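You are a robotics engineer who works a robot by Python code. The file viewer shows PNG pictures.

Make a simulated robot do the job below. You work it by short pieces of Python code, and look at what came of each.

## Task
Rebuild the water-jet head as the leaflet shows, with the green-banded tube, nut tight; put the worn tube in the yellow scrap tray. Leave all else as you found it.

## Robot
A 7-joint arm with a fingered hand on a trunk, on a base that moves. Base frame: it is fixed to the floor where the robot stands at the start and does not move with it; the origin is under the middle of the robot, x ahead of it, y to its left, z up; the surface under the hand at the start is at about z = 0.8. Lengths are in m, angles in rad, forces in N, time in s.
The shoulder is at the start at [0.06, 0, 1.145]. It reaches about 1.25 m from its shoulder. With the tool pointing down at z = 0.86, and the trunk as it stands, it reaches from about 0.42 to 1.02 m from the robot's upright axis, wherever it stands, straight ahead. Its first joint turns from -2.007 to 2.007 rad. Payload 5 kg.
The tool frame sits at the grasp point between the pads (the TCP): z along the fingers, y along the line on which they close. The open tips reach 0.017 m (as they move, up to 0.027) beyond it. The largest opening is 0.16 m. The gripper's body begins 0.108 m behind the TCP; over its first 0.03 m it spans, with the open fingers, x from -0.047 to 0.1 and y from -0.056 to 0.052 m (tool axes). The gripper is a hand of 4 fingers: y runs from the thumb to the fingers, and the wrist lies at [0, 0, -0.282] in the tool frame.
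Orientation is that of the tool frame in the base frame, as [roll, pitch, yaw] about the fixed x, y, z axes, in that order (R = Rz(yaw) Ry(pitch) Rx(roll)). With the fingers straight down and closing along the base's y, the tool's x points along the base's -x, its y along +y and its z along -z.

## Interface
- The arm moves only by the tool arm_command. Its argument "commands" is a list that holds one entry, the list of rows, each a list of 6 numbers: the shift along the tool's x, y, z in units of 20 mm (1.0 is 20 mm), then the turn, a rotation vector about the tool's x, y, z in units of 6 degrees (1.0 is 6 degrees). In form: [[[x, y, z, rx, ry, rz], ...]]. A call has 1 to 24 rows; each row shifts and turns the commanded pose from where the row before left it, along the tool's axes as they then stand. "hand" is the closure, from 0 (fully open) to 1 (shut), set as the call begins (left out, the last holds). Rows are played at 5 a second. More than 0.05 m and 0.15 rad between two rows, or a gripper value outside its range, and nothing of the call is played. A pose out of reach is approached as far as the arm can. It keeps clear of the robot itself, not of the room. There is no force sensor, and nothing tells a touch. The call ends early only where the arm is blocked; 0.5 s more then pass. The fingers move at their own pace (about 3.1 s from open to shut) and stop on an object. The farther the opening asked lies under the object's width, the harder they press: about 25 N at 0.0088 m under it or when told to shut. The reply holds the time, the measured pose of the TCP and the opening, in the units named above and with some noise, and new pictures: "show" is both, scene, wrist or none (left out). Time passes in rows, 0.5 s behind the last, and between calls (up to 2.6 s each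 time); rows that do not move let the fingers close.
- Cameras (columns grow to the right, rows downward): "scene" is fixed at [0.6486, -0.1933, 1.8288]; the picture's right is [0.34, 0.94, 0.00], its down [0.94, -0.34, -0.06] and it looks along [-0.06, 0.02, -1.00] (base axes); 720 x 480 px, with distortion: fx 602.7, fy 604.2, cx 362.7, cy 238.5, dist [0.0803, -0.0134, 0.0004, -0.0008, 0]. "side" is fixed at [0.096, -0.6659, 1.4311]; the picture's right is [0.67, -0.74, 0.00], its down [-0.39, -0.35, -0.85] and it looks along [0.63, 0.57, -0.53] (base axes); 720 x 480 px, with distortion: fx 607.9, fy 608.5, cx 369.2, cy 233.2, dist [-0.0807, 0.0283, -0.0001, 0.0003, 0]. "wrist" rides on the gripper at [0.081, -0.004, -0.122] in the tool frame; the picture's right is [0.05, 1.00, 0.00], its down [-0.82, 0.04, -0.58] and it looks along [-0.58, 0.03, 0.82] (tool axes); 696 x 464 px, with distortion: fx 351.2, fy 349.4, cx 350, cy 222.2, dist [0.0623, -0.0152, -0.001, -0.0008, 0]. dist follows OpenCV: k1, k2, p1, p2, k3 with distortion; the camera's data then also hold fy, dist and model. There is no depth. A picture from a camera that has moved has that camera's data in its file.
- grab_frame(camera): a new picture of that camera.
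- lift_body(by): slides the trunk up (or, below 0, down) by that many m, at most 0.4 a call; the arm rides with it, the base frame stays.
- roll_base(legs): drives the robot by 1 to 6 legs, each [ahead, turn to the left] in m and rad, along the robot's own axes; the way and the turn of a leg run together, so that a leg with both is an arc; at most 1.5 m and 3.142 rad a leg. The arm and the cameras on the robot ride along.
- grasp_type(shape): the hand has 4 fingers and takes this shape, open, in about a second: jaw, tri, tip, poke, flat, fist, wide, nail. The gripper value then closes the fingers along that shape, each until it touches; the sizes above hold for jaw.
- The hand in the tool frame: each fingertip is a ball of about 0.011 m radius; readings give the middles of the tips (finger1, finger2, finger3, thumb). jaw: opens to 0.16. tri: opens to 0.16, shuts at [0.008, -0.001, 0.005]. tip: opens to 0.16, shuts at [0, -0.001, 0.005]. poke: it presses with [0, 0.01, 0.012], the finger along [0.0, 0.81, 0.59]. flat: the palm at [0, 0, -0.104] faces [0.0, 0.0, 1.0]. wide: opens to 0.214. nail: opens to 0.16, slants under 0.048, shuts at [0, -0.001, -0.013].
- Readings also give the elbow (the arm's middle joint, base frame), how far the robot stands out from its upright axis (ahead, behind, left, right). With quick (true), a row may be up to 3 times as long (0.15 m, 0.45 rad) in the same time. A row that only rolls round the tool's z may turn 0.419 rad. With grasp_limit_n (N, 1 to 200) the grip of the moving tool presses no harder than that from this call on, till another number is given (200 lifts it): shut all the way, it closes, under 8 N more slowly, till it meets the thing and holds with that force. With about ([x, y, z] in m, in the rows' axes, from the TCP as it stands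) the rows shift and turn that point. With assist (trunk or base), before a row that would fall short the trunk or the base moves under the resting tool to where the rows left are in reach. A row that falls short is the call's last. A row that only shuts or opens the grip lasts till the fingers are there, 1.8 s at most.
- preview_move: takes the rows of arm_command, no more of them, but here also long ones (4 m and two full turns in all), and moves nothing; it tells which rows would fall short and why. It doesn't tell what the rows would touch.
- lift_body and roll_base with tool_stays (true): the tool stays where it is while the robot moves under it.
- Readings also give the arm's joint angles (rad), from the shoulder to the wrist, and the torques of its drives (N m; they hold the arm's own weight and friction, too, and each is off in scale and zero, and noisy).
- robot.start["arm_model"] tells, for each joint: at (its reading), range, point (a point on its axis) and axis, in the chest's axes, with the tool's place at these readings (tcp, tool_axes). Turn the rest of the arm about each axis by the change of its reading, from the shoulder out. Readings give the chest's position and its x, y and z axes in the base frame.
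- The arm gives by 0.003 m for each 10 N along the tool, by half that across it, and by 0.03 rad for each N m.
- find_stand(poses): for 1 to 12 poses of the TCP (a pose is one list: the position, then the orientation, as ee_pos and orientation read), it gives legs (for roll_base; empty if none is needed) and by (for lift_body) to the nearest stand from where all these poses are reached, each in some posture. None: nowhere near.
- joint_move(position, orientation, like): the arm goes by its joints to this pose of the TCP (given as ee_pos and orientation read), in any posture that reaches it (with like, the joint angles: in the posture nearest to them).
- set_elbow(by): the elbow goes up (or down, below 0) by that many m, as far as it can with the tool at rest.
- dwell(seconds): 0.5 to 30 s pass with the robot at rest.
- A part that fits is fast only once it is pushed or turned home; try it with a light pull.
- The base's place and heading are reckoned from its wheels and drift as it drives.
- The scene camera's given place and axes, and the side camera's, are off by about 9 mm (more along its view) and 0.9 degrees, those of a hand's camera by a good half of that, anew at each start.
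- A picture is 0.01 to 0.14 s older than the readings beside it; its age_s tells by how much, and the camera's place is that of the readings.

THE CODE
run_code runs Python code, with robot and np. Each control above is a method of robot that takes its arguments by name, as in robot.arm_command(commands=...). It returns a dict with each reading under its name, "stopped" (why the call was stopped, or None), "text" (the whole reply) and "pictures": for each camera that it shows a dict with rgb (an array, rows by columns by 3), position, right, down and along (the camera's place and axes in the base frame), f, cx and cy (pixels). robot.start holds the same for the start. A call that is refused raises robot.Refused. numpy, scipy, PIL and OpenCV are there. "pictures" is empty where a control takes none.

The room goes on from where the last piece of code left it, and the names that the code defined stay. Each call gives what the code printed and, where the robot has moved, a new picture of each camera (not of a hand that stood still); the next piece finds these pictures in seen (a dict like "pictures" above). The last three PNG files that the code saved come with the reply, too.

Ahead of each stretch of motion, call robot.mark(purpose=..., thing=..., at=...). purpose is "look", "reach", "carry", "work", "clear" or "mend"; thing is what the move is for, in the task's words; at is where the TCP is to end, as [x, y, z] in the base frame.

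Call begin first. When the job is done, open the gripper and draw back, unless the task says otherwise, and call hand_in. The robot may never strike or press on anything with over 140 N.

Request:
begin()

```text
The code runs in /workdir/runs/start0.
t: 0.0
ee_pos: [0.5843, -0.2551, 1.1125]
orientation: [3.141, 0.0, -3.14]
finger_gap: 0.16
shape: jaw
fingertips: [[0.0294, 0.0896, 0.0064], [-0.0006, 0.0906, 0.0072], [-0.031, 0.0893, 0.0071], [-0.0001, -0.0928, 0.004]]
joint angles: [0.82, 0.297, 0.44, 1.883, -0.148, 0.993, -1.887]
joint torques: [2.57, -27.76, 4.52, -11.42, 0.01, -0.09, -0.09]
elbow: [0.2002, -0.1222, 1.613]
trunk travel left (down, up): [-0.5, 0.49]
robot x, y, heading: [0.003, -0.0019, 0.003]
stands out: [0.648, 0.31, 0.35, 0.363]
chest position: [0.0006, 0.0001, 1.146]
chest axes: [[1.0, 0.0, -0.0001], [0.0, 1.0, 0.0], [0.0001, 0.0, 1.0]]
at 0 s; pictures: scene, wrist, side
```

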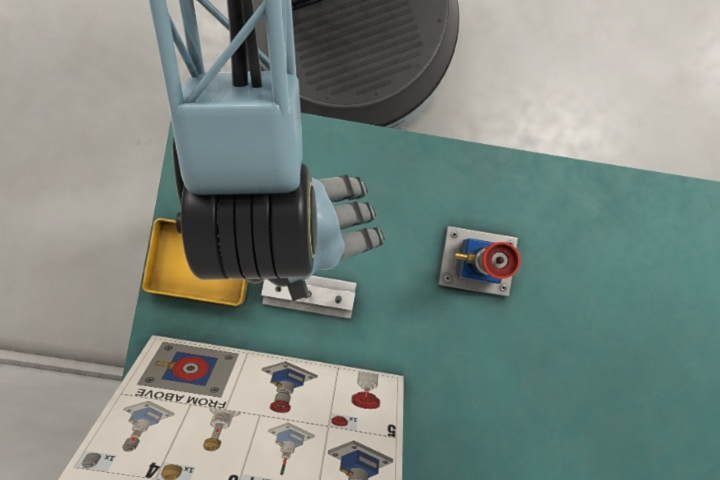

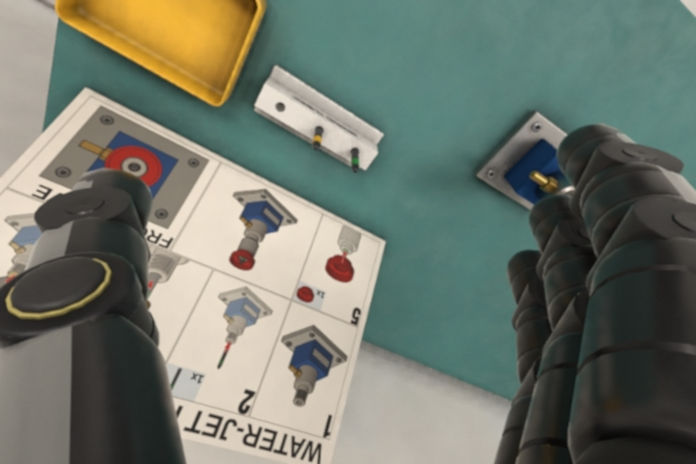

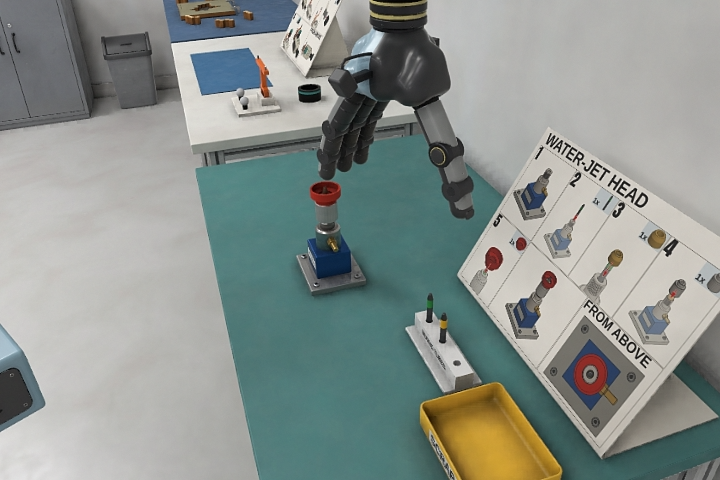

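```python
from PIL import Image
import cv2
print(robot.start.keys())
P=robot.start['pictures']
for k,v in P.items():
    print(k,{a:b for a,b in v.items() if a!='rgb'})
print(robot.start['arm_model'])
def crop(rgb,box,s,name,rot=0):
    im=Image.fromarray(rgb).crop(box)
    im=im.resize((im.width*s,im.height*s),Image.BICUBIC)
    if rot: im=im.rotate(rot,expand=True)
    im.save(name)
crop(P['side']['rgb'],(450,120,720,470),4,'a.png')
crop(P['side']['rgb'],(280,165,390,305),7,'b.png')
crop(P['scene']['rgb'],(420,210,540,310),8,'c.png')
```

```text
dict_keys(['stopped', 'text', 't', 'ee_pos', 'orientation', 'finger_gap', 'shape', 'fingertips', 'joint angles', 'joint torques', 'elbow', 'trunk travel left (down, up)', 'robot x, y, heading', 'stands out', 'chest position', 'chest axes', 'pictures', 'arm_model'])
scene {'position': array([ 0.6486, -0.1933,  1.8288]), 'right': array([0.336 , 0.9418, 0.    ]), 'down': array([ 0.9401, -0.3354, -0.0613]), 'along': array([-0.0577,  0.0206, -0.9981]), 'f': 602.7, 'cx': 362.7, 'cy': 238.5, 'fy': 604.2, 'dist': array([ 0.0803, -0.0134,  0.0004, -0.0008,  0.    ]), 'model': 'radial', 'age_s': 0.085}
wrist {'position': array([ 0.5043, -0.2597,  1.2345]), 'right': array([-5.220e-02,  9.987e-01, -4.000e-04]), 'down': array([0.8141, 0.0427, 0.5792]), 'along': array([ 0.5784,  0.0299, -0.8153]), 'f': 351.2, 'cx': 350.0, 'cy': 222.2, 'fy': 349.4, 'dist': array([ 0.0623, -0.0152, -0.001 , -0.0008,  0.    ]), 'model': 'radial', 'age_s': 0.071}
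side {'position': array([ 0.096 , -0.6659,  1.4311]), 'right': array([ 0.6744, -0.7384,  0.    ]), 'down': array([-0.3876, -0.354 , -0.8511]), 'along': array([ 0.6285,  0.574 , -0.525 ]), 'f': 607.9, 'cx': 369.2, 'cy': 233.2, 'fy': 608.5, 'dist': array([-0.0807,  0.0283, -0.0001,  0.0003,  0.    ]), 'model': 'radial', 'age_s': 0.102}
{'at': [0.82118, 0.29671, 0.44, 1.88391, -0.14923, 0.99292, -1.88705], 'range': [[-1.95477, 1.95477], [-0.31416, 2.70526], [-2.56563, 2.56563], [0.03491, 2.56563], [-2.86234, 2.86234], [-2.00713, 2.00713], [-3.00197, 3.00197]], 'point': [[0.0599, 0.0, -0.0999], [0.0599, 0.0, 0.0001], [0.0898, -0.032, 0.1433], [0.1983, -0.1216, 0.4661], [0.3359, -0.1734, 0.4213], [0.5853, -0.255, 0.2502], [0.5853, -0.255, 0.1802]], 'axis': [[0.0001, 0.0, -1.0], [0.7319, 0.6814, 0.0], [0.1992, -0.214, 0.9563], [0.3847, 0.9146, 0.1245], [0.7961, -0.2605, -0.5462], [0.311, 0.9504, 0.0], [0.0001, -0.0001, -1.0]], 'slides': [False, False, False, False, False, False, False], 'tcp': [0.5854, -0.255, -0.0316], 'tool_axes': [[-1.0, 0.0001, -0.0001], [0.0001, 1.0, -0.0001], [0.0001, -0.0001, -1.0]]}
at 0 s; pictures: a.png, b.png, c.png
```

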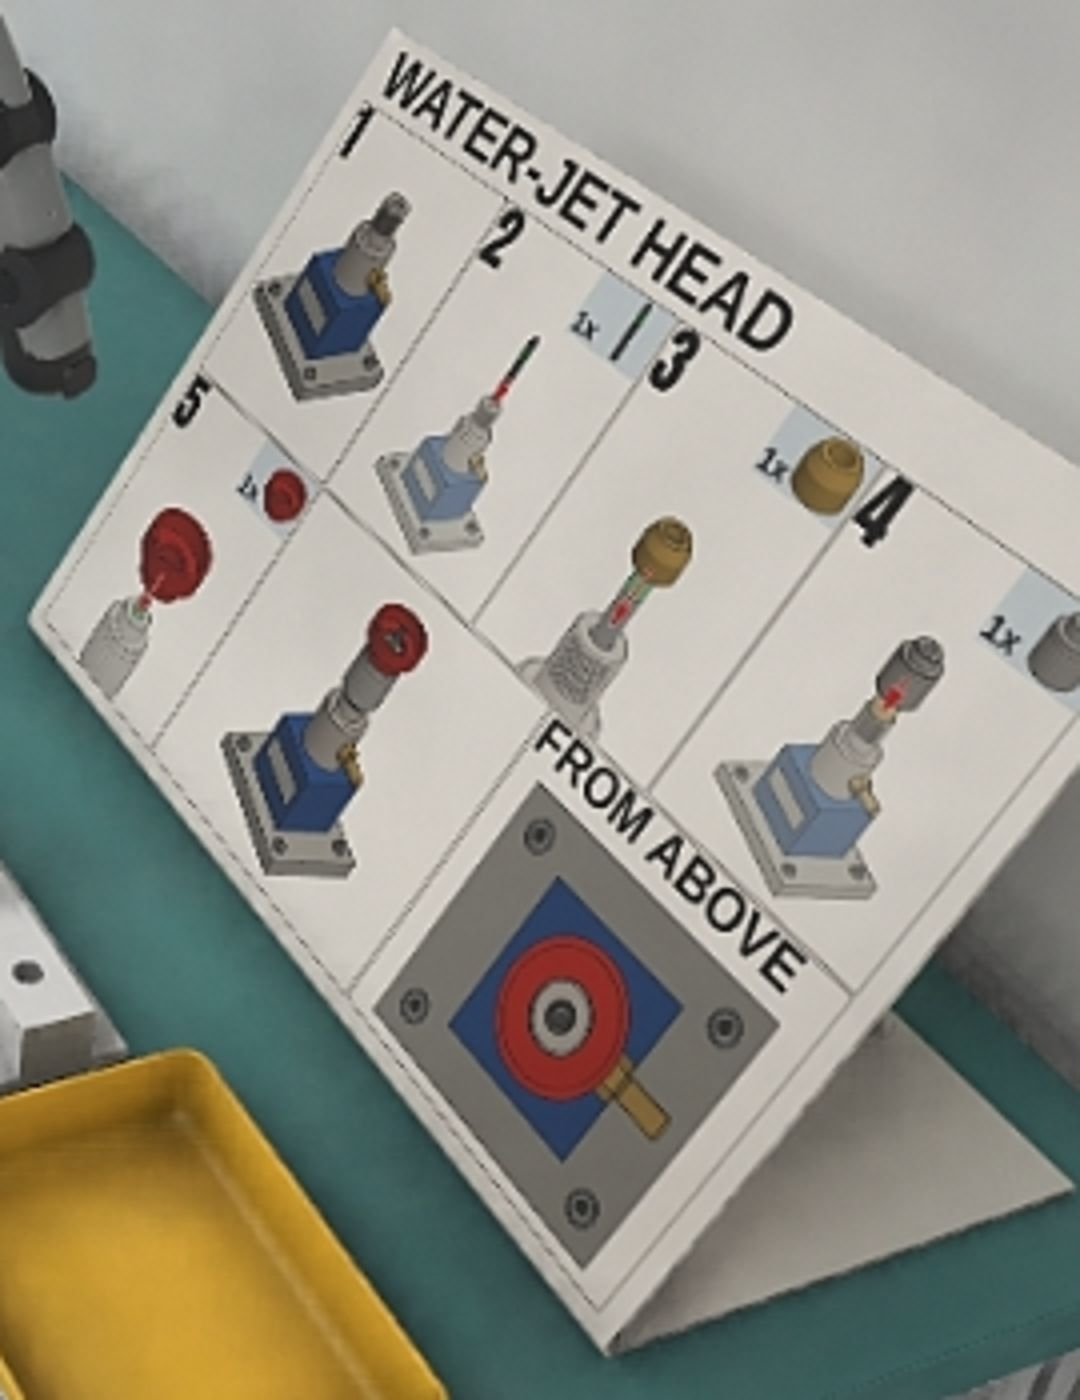

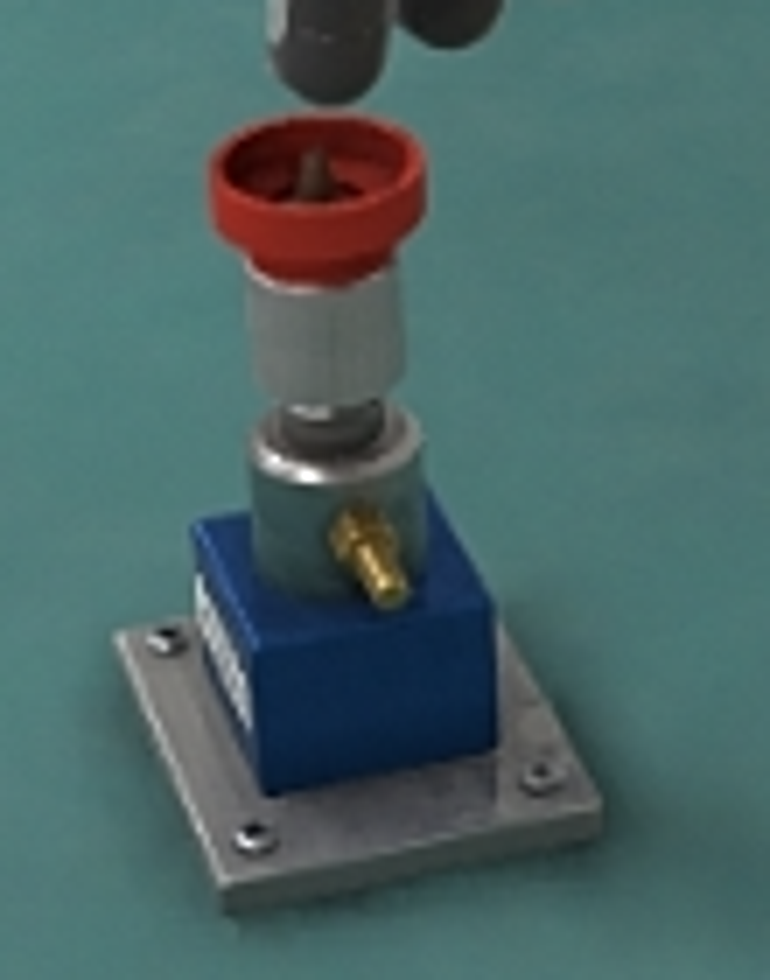

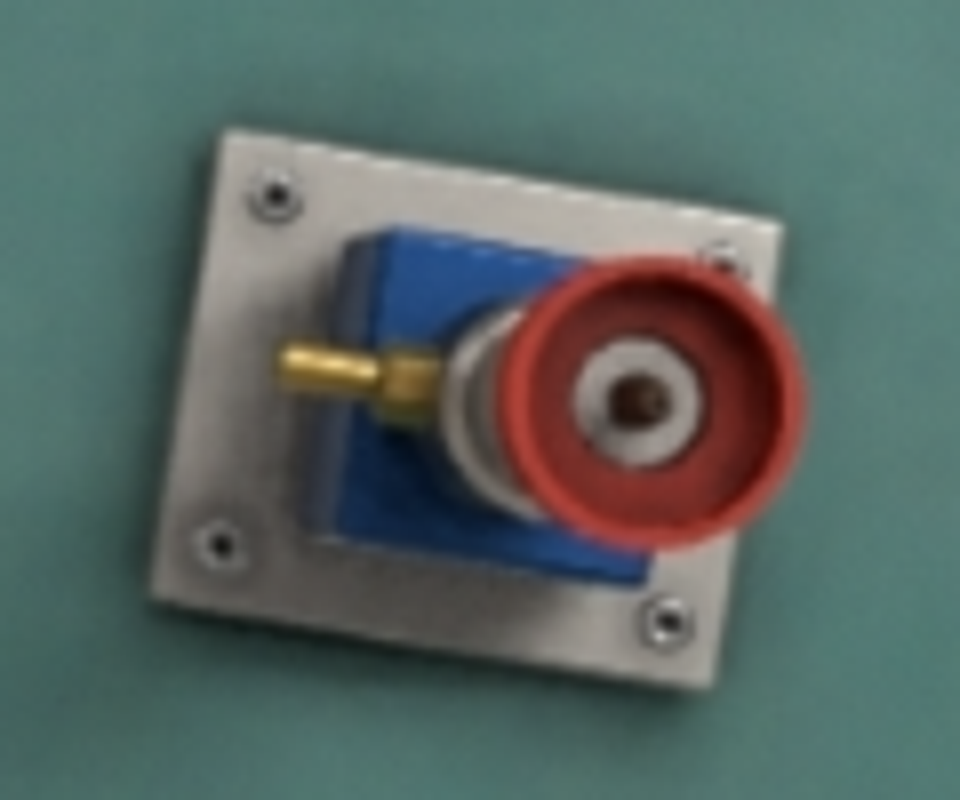

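```python
from scipy.spatial.transform import Rotation as Rot
def grab(cam,n=1):
    fr=[]
    for i in range(n):
        r=robot.grab_frame(camera=cam)
        p=r['pictures'][cam]; fr.append(p['rgb'].astype(float))
    q=dict(p); q['rgb']=np.clip(np.mean(fr,0)+.5,0,255).astype(np.uint8); q['r']={k:v for k,v in r.items() if k not in('pictures','text')}
    return q
def K(c): return np.array([[c['f'],0,c['cx']],[0,c['fy'],c['cy']],[0,0,1.]])
def RC(c):
    M=np.array([c['right'],c['down'],c['along']],float)
    u,s,vt=np.linalg.svd(M); return u@vt
def proj(c,X):
    X=np.atleast_2d(np.array(X,float))
    Y=(X-c['position'])@RC(c).T
    p,_=cv2.projectPoints(Y,np.zeros(3),np.zeros(3),K(c),np.array(c['dist'],float))
    return p.reshape(-1,2).squeeze()
def ray(c,uv):
    p=cv2.undistortPoints(np.array([[uv]],float),K(c),np.array(c['dist'],float)).ravel()
    d=RC(c).T@np.array([p[0],p[1],1.]); return d/np.linalg.norm(d)
def atz(c,uv,z):
    d=ray(c,uv); return c['position']+d*(z-c['position'][2])/d[2]
def tri(*obs):
    A=np.zeros((3,3));b=np.zeros(3)
    for c,uv in obs:
        d=ray(c,uv);M=np.eye(3)-np.outer(d,d);A+=M;b+=M@c['position']
    X=np.linalg.solve(A,b)
    return X,[np.round(proj(c,X)-uv,1) for c,uv in obs]
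S0=grab('side',8);C0=grab('scene',8);W0=grab('wrist',8)
print(S0['r']['t'])
def rect(c,src,w,h,name):
    H=cv2.getPerspectiveTransform(np.float32(src),np.float32([[0,0],[w,0],[w,h],[0,h]]))
    Image.fromarray(cv2.warpPerspective(c['rgb'],H,(w,h),flags=cv2.INTER_CUBIC)).save(name)
rect(S0,[(548,127),(775,265),(602,459),(457,274)],1500,1150,'a.png')
crop(W0['rgb'],(0,80,400,464),3,'b.png',180)
crop(C0['rgb'],(50,325,420,480),4,'c.png',180)
```

```text
Traceback (most recent call last):
  File "code2", line 31, in <module>
    print(S0['r']['t'])
          ~~~~~~~^^^^^
KeyError: 't'
at 0 s; pictures: none, as the robot has not moved
```

```python
print(S0['r'])
def rect(c,src,w,h,name):
    H=cv2.getPerspectiveTransform(np.float32(src),np.float32([[0,0],[w,0],[w,h],[0,h]]))
    Image.fromarray(cv2.warpPerspective(c['rgb'],H,(w,h),flags=cv2.INTER_CUBIC)).save(name)
rect(S0,[(548,127),(775,265),(602,459),(457,274)],1500,1150,'a.png')
crop(W0['rgb'],(0,80,400,464),3,'b.png',180)
crop(C0['rgb'],(50,325,420,480),4,'c.png',180)
```

```text
{'stopped': None, 'taken': ''}
at 0 s; pictures: a.png, b.png, c.png
```

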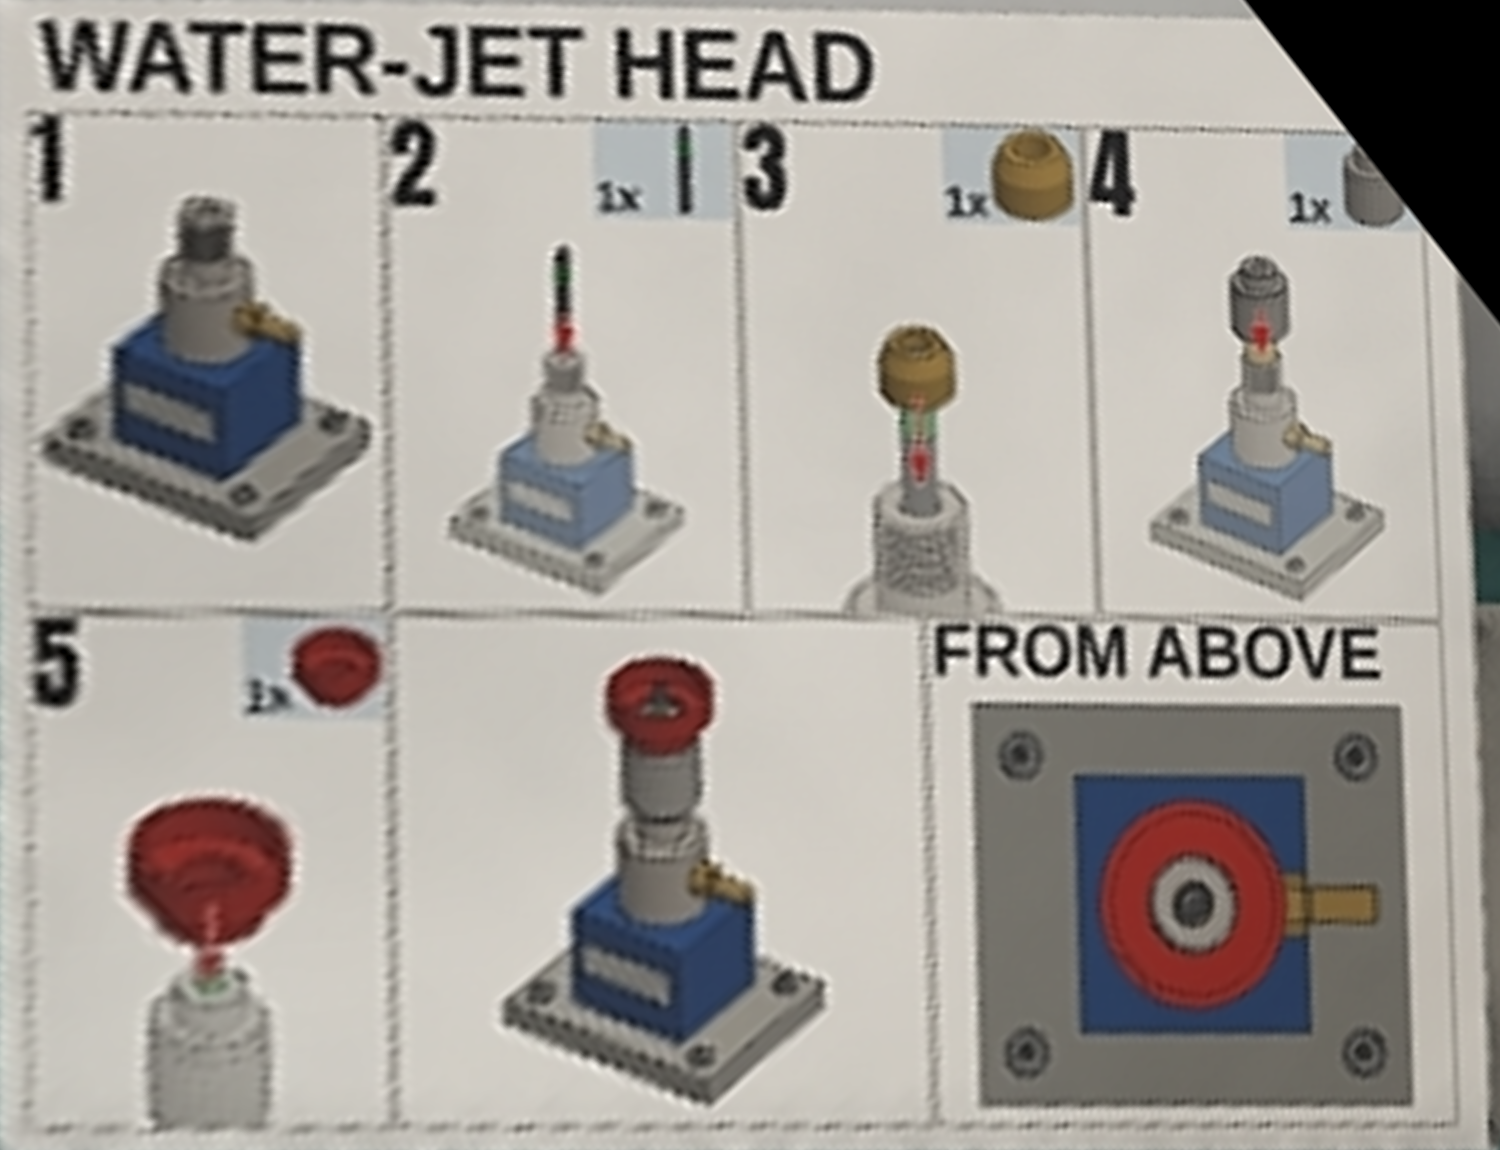

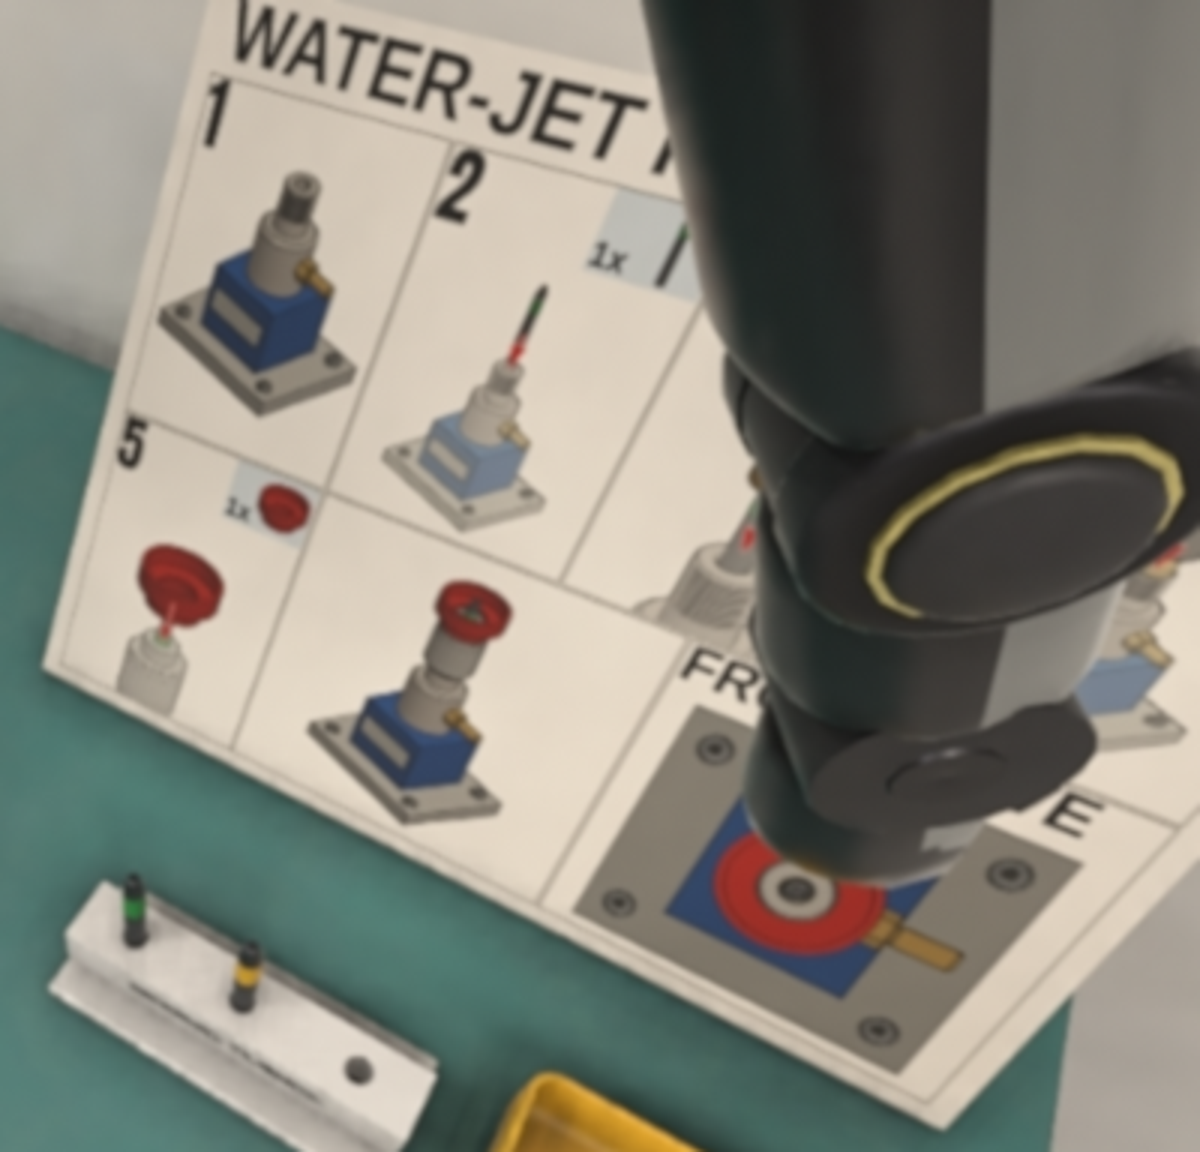

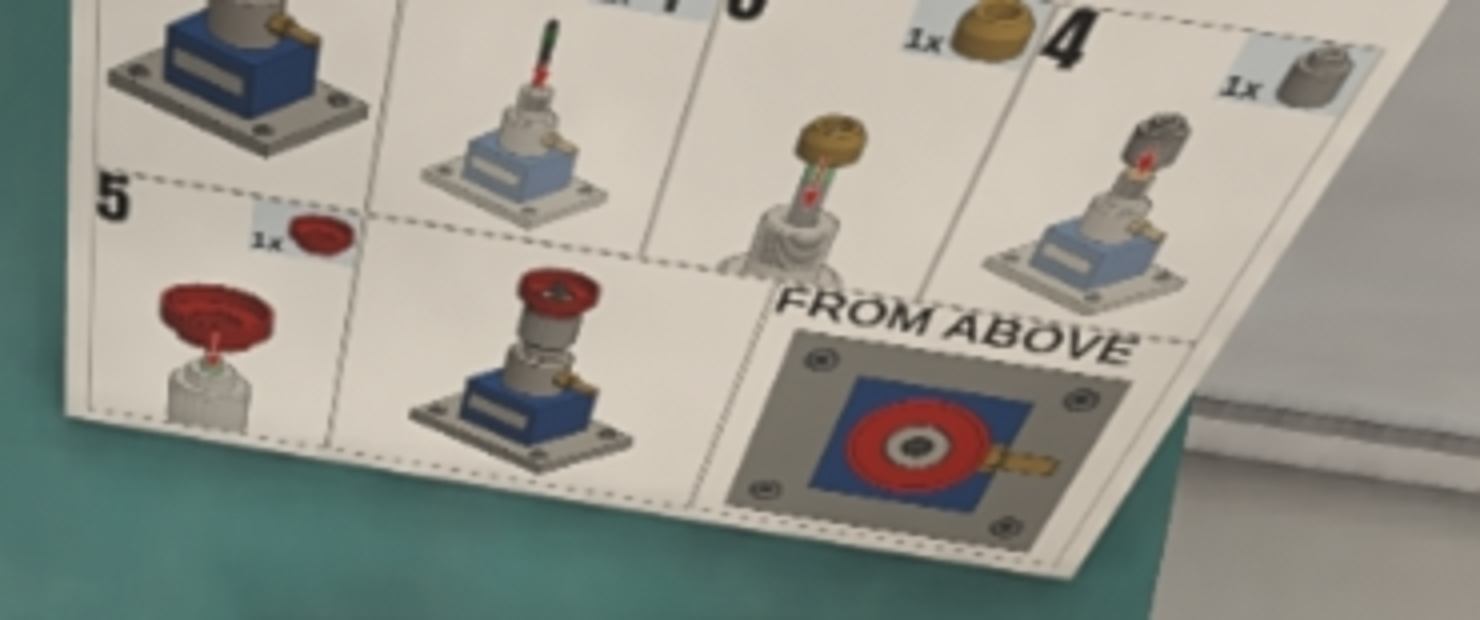

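```python
from PIL import ImageDraw
def zoom(c,box,s,name=None,step=10,pts=None):
    rgb=c['rgb'] if isinstance(c,dict) else c
    x0,y0,x1,y1=[int(v) for v in box]
    im=Image.fromarray(rgb).crop((x0,y0,x1,y1)); im=im.resize((im.width*s,im.height*s),Image.BICUBIC)
    d=ImageDraw.Draw(im)
    for x in range((x0//step+1)*step,x1,step):
        X=(x-x0+.5)*s; d.line([(X,0),(X,8)],fill=(255,255,0)); d.text((X+2,8),str(x),fill=(255,255,0))
    for y in range((y0//step+1)*step,y1,step):
        Y=(y-y0+.5)*s; d.line([(0,Y),(8,Y)],fill=(255,255,0)); d.text((10,Y-5),str(y),fill=(255,255,0))
    if pts is not None:
        for p in np.atleast_2d(pts):
            X=(p[0]-x0+.5)*s;Y=(p[1]-y0+.5)*s
            d.ellipse([X-1.5,Y-1.5,X+1.5,Y+1.5],fill=(255,0,255))
    if name: im.save(name)
    return im
def side_by(ims,name):
    W=sum(i.width for i in ims);H=max(i.height for i in ims)
    o=Image.new('RGB',(W,H));x=0
    for i in ims:o.paste(i,(x,0));x+=i.width
    o.save(name)
side_by([zoom(S0,(290,170,380,300),8),zoom(C0,(430,215,530,305),8)],'a.png')
side_by([zoom(S0,(400,280,490,400),8),zoom(C0,(255,265,365,325),8)],'b.png')
side_by([zoom(W0,(245,55,395,180),6),zoom(W0,(470,100,590,220),6)],'c.png')
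```

```text
at 0 s; pictures: a.png, b.png, c.png
```

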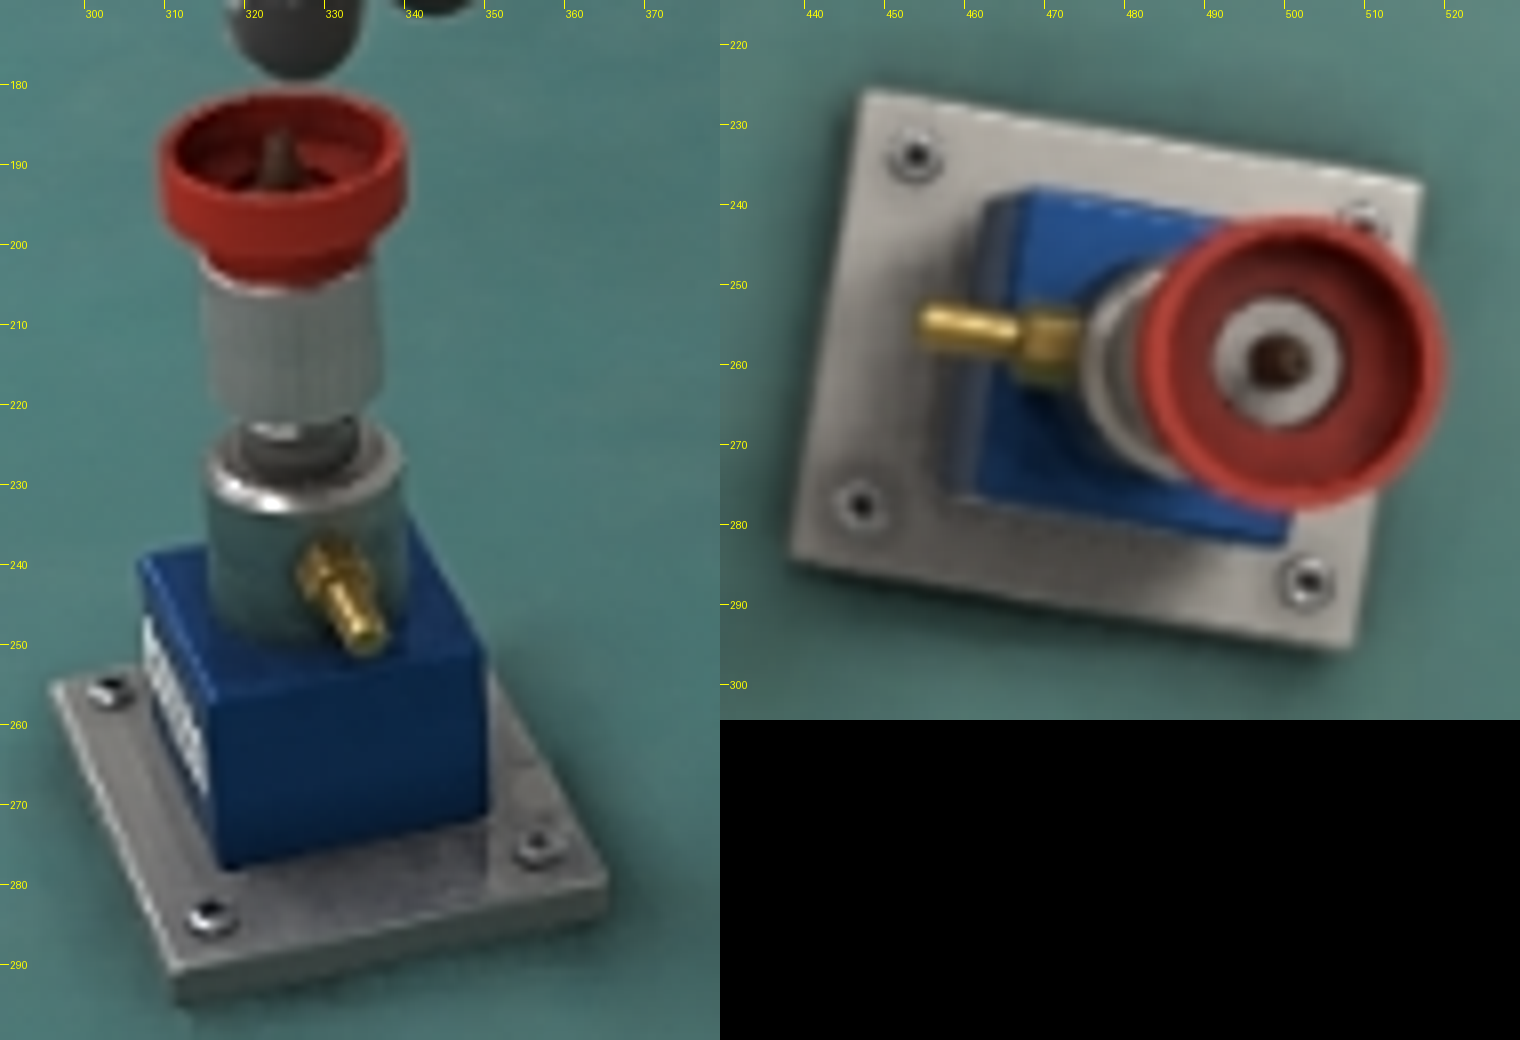

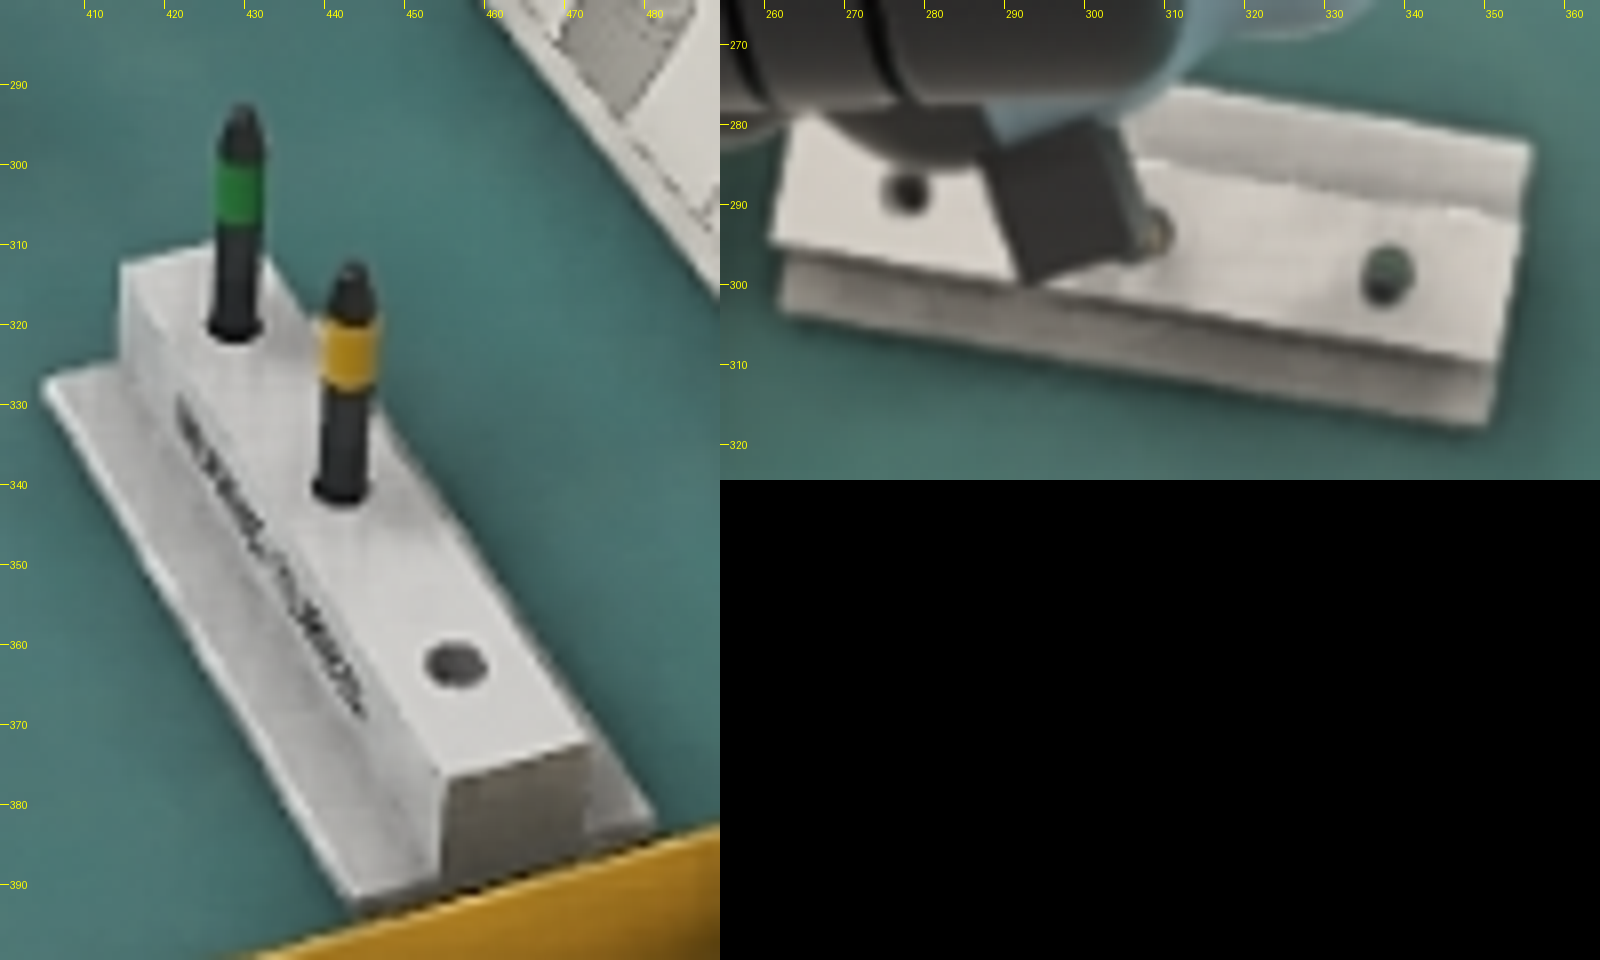

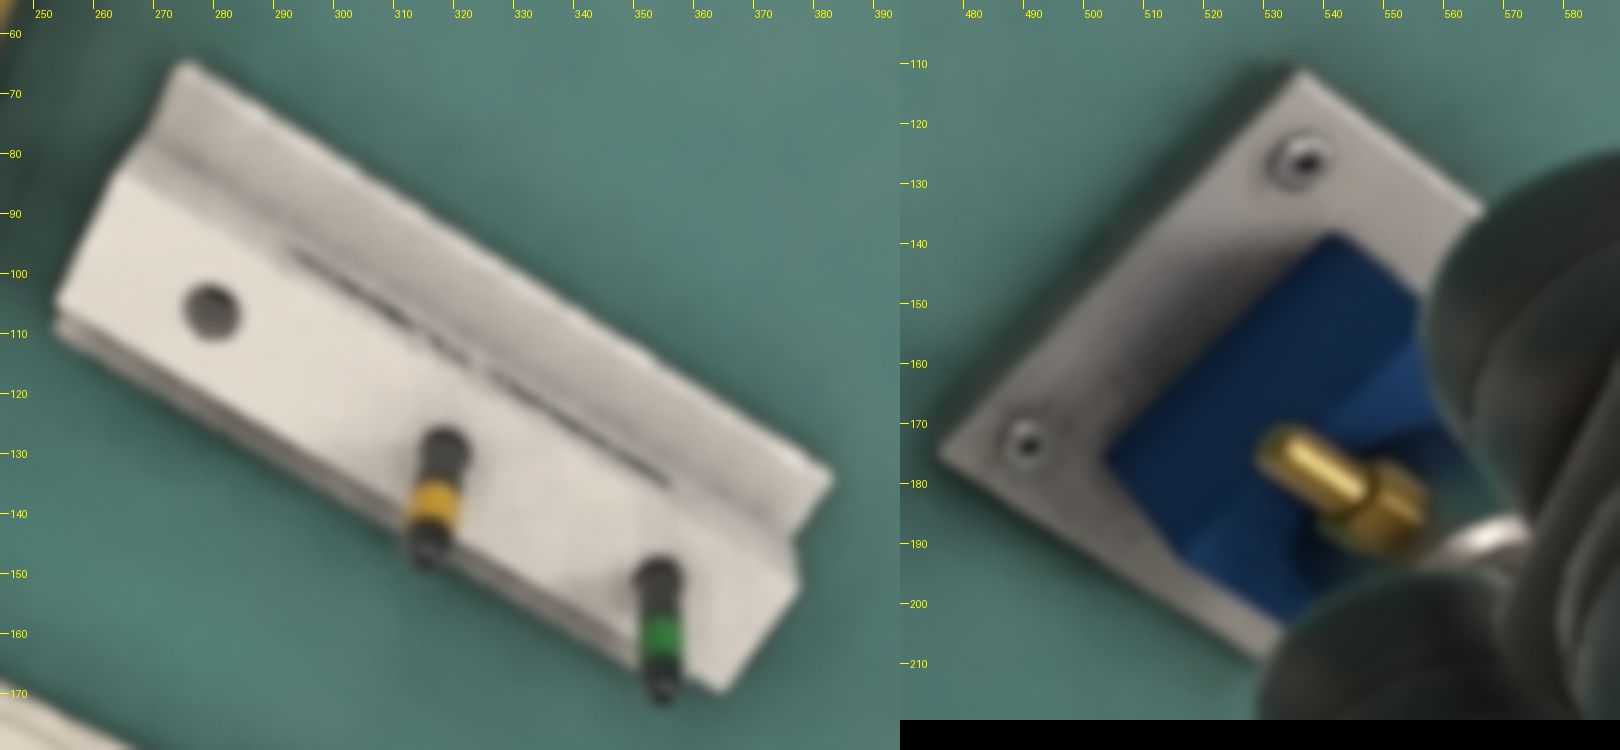

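```python
feat={
'sA':dict(S=(315.8,283.3),C=(454,233.8),W=(537.2,126.6)),
'sB':dict(S=(356.6,274.6),C=(447.2,277.5),W=(491,173.6)),
'sC':dict(S=(303.2,255.3),C=(509.9,243)),
'pA':dict(S=(311.3,290.5),C=(447.5,225.5),W=(536.5,110.8)),
'pB':dict(S=(365.5,278.7),C=(438.2,284),W=(475.3,175)),
'pC':dict(S=(295.6,254.8),C=(517.3,237.3)),
'hole':dict(S=(456.4,362.6),C=(277.6,288.5),W=(279.8,106.5)),
'gtip':dict(S=(430,292.8),C=(338.3,298),W=(355,169.3)),
'rb':dict(S=(404.6,327.6),C=(356.2,282.5),W=(383.6,134)),
'rt1':dict(S=(414.5,312.4),C=(354.6,291.8),W=(378,152.3)),
'rt2':dict(S=(473.2,372.2),C=(260.5,294.5),W=(253.5,104.5)),
'rt3':dict(S=(454.7,376.5),W=(263.8,83.5)),
'rt4':dict(C=(351.7,309.8),W=(365,170.3)),
'wtip':dict(S=(324.3,186.3),C=(501.2,259.7)),
'rim':dict(S=(324.7,188.4),C=(501.2,259.7)),
}
cams0=dict(S=S0,C=C0,W=W0)
for k,v in feat.items():
    X,e=tri(*[(cams0[c],np.array(uv)) for c,uv in v.items()]);print(k,X.round(4),e)
st=robot.start
def Rof(o): return Rot.from_euler('xyz',o).as_matrix()
tips=np.array(st['ee_pos'])+np.array(st['fingertips'])@Rof(st['orientation']).T
print(tips)
side_by([zoom(S0,(305,130,385,190),8,pts=proj(S0,tips)),zoom(S0,(430,170,490,230),8,pts=proj(S0,tips))],'a.png')
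zoom(C0,(320,165,400,260),8,'b.png',pts=proj(C0,tips))
zoom(W0,(0,0,696,464),2,'c.png',step=50,pts=proj(W0,tips))
```

```text
sA [ 0.6423 -0.0325  0.8228] [array([-5.4, -1.7]), array([-1.9,  5.8]), array([-0.8, -2.7])]
sB [ 0.7056 -0.0683  0.8241] [array([-4.9, -1.4]), array([-2. ,  5.3]), array([-0.6, -2.2])]
sC [0.6866 0.0493 0.8188] [array([-5.4, -0.6]), array([-2.8,  5.3])]
pA [ 0.6257 -0.0378  0.8192] [array([-5.8, -1.5]), array([-2.1,  5.9]), array([-0.7, -2.3])]
pB [ 0.7105 -0.0856  0.8208] [array([-4.5, -1.1]), array([-2.1,  5. ]), array([-0.1, -1.9])]
pC [0.682  0.0651 0.8152] [array([-5.4, -0.7]), array([-2.8,  5.3])]
hole [ 0.6276 -0.3336  0.8424] [array([-5.1, -0.6]), array([-0.5,  4.1]), array([-3. , -2.3])]
gtip [ 0.6746 -0.2465  0.8923] [array([-5.7, -0.8]), array([-2.4,  5.2]), array([-0.8, -1.8])]
rb [ 0.6625 -0.2121  0.8149] [array([-5.1, -1.2]), array([-1.3,  4.7]), array([-1.6, -2.4])]
rt1 [ 0.6755 -0.2195  0.8411] [array([-5.4, -1.2]), array([-1.5,  4.9]), array([-1.7, -2.3])]
rt2 [ 0.6271 -0.3622  0.8429] [array([-4.9, -0.4]), array([-0.2,  3.8]), array([-3.3, -2.2])]
rt3 [ 0.6107 -0.3489  0.8361] [array([-1.9,  0.7]), array([-1.5,  2.1])]
rt4 [ 0.6944 -0.2301  0.8573] [array([-1. ,  0.7]), array([ 1.6, -0.3])]
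wtip [ 0.6979 -0.0068  0.974 ] [array([-4.3, -0.5]), array([-2.4,  4.5])]
rim [ 0.6984 -0.0062  0.9698] [array([-4.6, -0.5]), array([-2.5,  4.8])]
[[ 0.55475733 -0.16554316  1.1061531 ]
 [ 0.5847557  -0.16449491  1.1053537 ]
 [ 0.61515773 -0.16574655  1.10545293]
 [ 0.58454779 -0.34789734  1.108445  ]]
at 0 s; pictures: a.png, b.png, c.png
```

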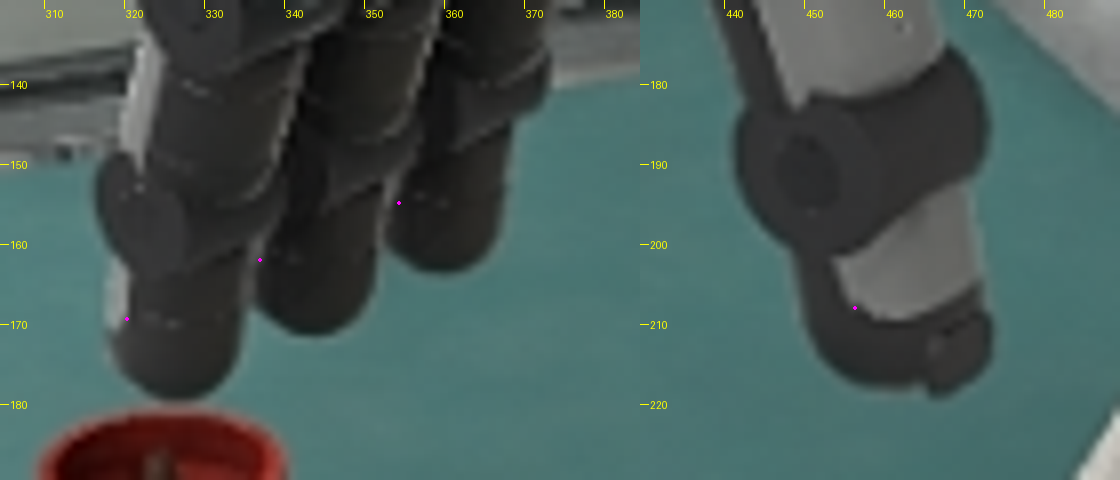

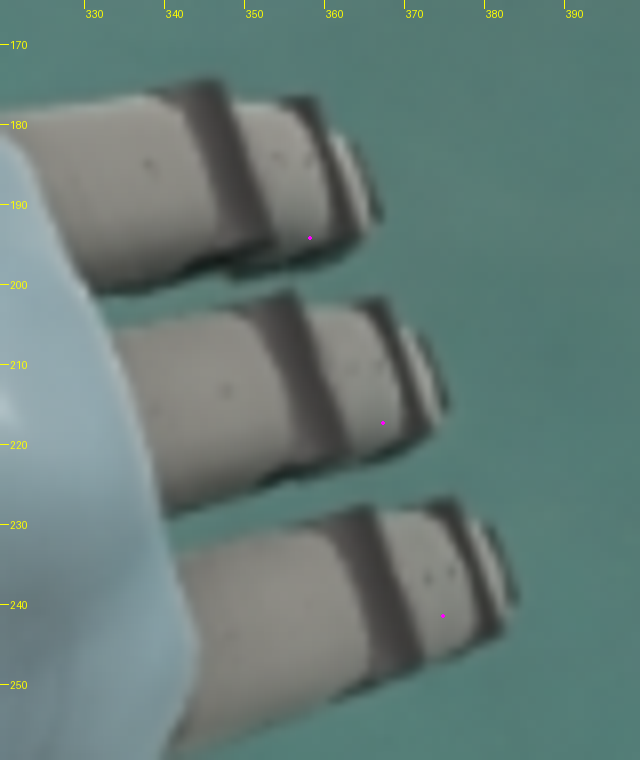

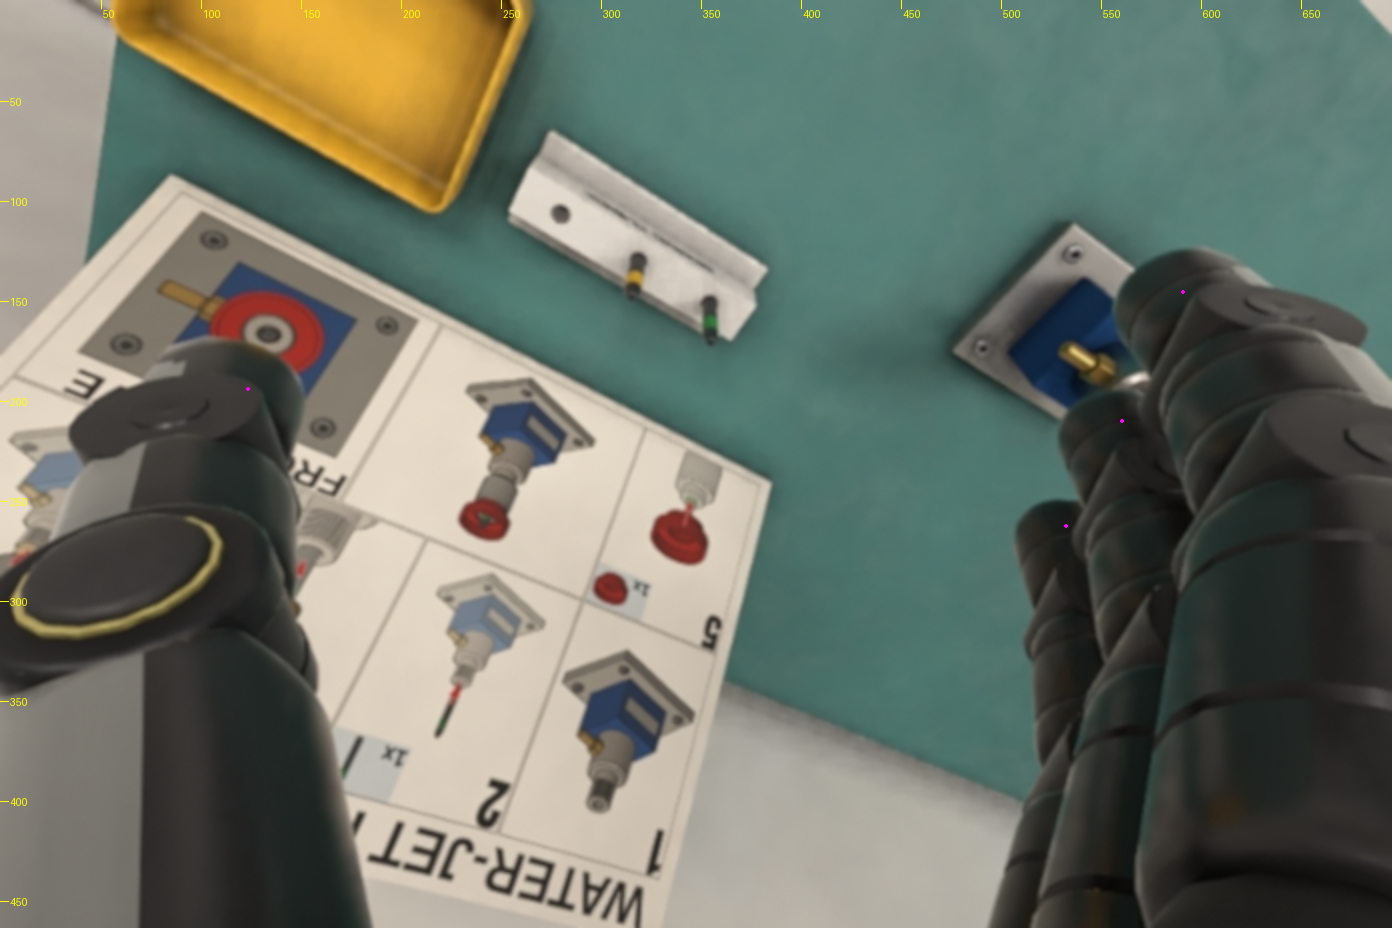

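```python
for i in range(4):
    r=robot.grab_frame(camera='wrist');p=r['pictures']['wrist'];print(p['position'],p['right'],p['along'],p['age_s'])
print(r['text'])
from scipy.optimize import least_squares
def corr(c,p):
    q=dict(c);R=RC(c)
    q['position']=c['position']+R.T@p[:3]
    R2=Rot.from_rotvec(p[3:]).as_matrix()@R
    q['right'],q['down'],q['along']=R2
    return q
views={'S':('S',S0),'C':('C',C0),'W':('W',W0)}
known=[('S',tips[0],(326.6,171),1.),('S',tips[1],(343.8,163.3),1.),('S',tips[2],(360,155.8),1.),('S',tips[3],(459,209),2.),
       ('C',tips[0],(356,187.5),2.5),('C',tips[1],(364.5,212),2.5),('C',tips[2],(373,237),2.5),
       ('W',tips[0],(587,155),4),('W',tips[1],(556,219),4),('W',tips[2],(529,271),4)]
samez=[['sA','sB','sC'],['pA','pB','pC'],['hole','rt1','rt2','rt3','rt4']]
samexy=[['wtip','rim']]
def BA(verbose=True):
    names=list(feat); wv=[k for k in views if views[k][0]=='W']
    X0=[]
    for k in names:
        X0.append(tri(*[(views[c][1],np.array(uv[:2])) for c,uv in feat[k].items()])[0])
    x0=np.r_[np.zeros(18+6*len(wv)),np.ravel(X0)]
    def unpack(x):
        cp=dict(S=x[:6],C=x[6:12],W=x[12:18])
        vs={}
        for k,(t,c) in views.items():
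            p=cp[t]+(x[18+6*wv.index(k):24+6*wv.index(k)] if t=='W' else 0)
            vs[k]=corr(c,p)
        return cp,vs,dict(zip(names,x[18+6*len(wv):].reshape(-1,3)))
    def res(x):
        cp,vs,X=unpack(x);r=[]
        for t in 'SC': r+=list(cp[t]/np.array([.005,.005,.008,.009,.009,.009]))
        r+=list(cp['W']/np.array([.003,.003,.004,.005,.005,.005]))
        r+=list((x[18:18+6*len(wv)].reshape(-1,6)/np.array([.0004]*3+[.001]*3)).ravel())
        for v in vs:
            ks=[k for k in names if v in feat[k]]
            if ks:
                p=np.atleast_2d(proj(vs[v],[X[k] for k in ks]))
                o=np.array([feat[k][v][:2] for k in ks]);sg=np.array([feat[k][v][2] if len(feat[k][v])>2 else .5 for k in ks])
                r+=list(((p-o)/sg[:,None]).ravel())
        for c,P_,uv,s in known: r+=list((proj(vs[c],P_)-uv)/s)
        for g in samez: r+=[(X[k][2]-X[g[0]][2])/.0003 for k in g[1:]]
        for g in samexy:
            for k in g[1:]: r+=list((X[k][:2]-X[g[0]][:2])/.0003)
        return np.array(r)
    s=least_squares(res,x0,x_scale=.001,loss='soft_l1',f_scale=2)
    cp,vs,X=unpack(s.x)
    cov=np.linalg.inv(s.jac.T@s.jac);sd=np.sqrt(np.diag(cov))
    if verbose:
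        print('cost',s.cost,len(s.fun))
        for t in cp:print(t,cp[t].round(4))
        for i,k in enumerate(names):
            j=18+6*len(wv)+3*i
            print(k,X[k].round(4),(sd[j:j+3]*1000).round(1),{c:list((proj(vs[c],X[k])-uv[:2]).round(1)) for c,uv in feat[k].items()})
    return cp,vs,X
np.set_printoptions(suppress=True,linewidth=170,legacy='1.25')
cp,vs,X=BA()
```

```text
[ 0.5043 -0.2597  1.2345] [-5.220e-02  9.987e-01 -4.000e-04] [ 0.5784  0.0299 -0.8153] 0.071
[ 0.5043 -0.2597  1.2345] [-5.220e-02  9.987e-01 -4.000e-04] [ 0.5784  0.0299 -0.8153] 0.071
[ 0.5043 -0.2597  1.2345] [-5.220e-02  9.987e-01 -4.000e-04] [ 0.5784  0.0299 -0.8153] 0.071
[ 0.5043 -0.2597  1.2345] [-5.220e-02  9.987e-01 -4.000e-04] [ 0.5784  0.0299 -0.8153] 0.071
taken
cost 18.9136803939315 132
S [-0.0017  0.0004 -0.0127 -0.0004  0.0082 -0.0124]
C [ 0.0005 -0.0002  0.0073  0.0089 -0.0027  0.0009]
W [ 0.0016 -0.0029  0.0005 -0.0014 -0.0022  0.0027]
sA [ 0.6433 -0.0258  0.8157] [2.  2.6 4. ] {'S': [-0.1, -0.1], 'C': [0.1, 0.1], 'W': [-0.1, -0.1]}
sB [ 0.7079 -0.0616  0.8157] [2.4 2.4 4. ] {'S': [-0.1, 0.2], 'C': [0.1, 0.2], 'W': [0.0, -0.1]}
sC [0.6884 0.0559 0.8157] [2.5 3.3 4. ] {'S': [-0.0, -0.3], 'C': [-0.1, -0.1]}
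pA [ 0.6263 -0.0313  0.812 ] [1.9 2.6 4. ] {'S': [-0.5, 0.2], 'C': [-0.2, 0.1], 'W': [0.0, 0.3]}
pB [ 0.713  -0.0791  0.812 ] [2.5 2.3 4. ] {'S': [0.4, 0.4], 'C': [-0.1, 0.1], 'W': [0.4, 0.0]}
pC [0.6836 0.0718 0.8119] [2.5 3.5 4. ] {'S': [0.1, -0.2], 'C': [-0.1, -0.1]}
hole [ 0.63   -0.3303  0.832 ] [2.  1.8 3.7] {'S': [0.1, -0.1], 'C': [0.2, -0.3], 'W': [-0.2, 0.1]}
gtip [ 0.677  -0.2426  0.8841] [2.1 1.6 3.3] {'S': [-0.9, 0.2], 'C': [-1.5, 0.7], 'W': [0.4, 0.2]}
rb [ 0.6651 -0.2069  0.8047] [2.2 1.7 4.1] {'S': [0.1, -0.2], 'C': [0.2, 0.1], 'W': [-0.1, -0.2]}
rt1 [ 0.6782 -0.2145  0.8319] [2.1 1.7 3.7] {'S': [-0.5, -0.3], 'C': [-0.0, 0.3], 'W': [-0.2, -0.2]}
rt2 [ 0.6298 -0.3593  0.832 ] [2.  1.9 3.7] {'S': [0.2, 0.1], 'C': [0.4, -0.4], 'W': [-0.2, 0.1]}
rt3 [ 0.6062 -0.3452  0.832 ] [1.9 1.9 3.7] {'S': [0.5, 0.1], 'W': [0.3, -0.2]}
rt4 [ 0.7036 -0.2282  0.832 ] [2.3 1.7 3.7] {'C': [0.1, -0.1], 'W': [-0.1, 0.0]}
wtip [ 0.7    -0.0016  0.9726] [2.1 2.4 2.5] {'S': [0.5, 0.1], 'C': [0.4, -0.3]}
rim [ 0.7    -0.0016  0.9689] [2.1 2.4 2.6] {'S': [0.2, -0.1], 'C': [-0.2, -0.2]}
at 0 s; pictures: none, as the robot has not moved
```

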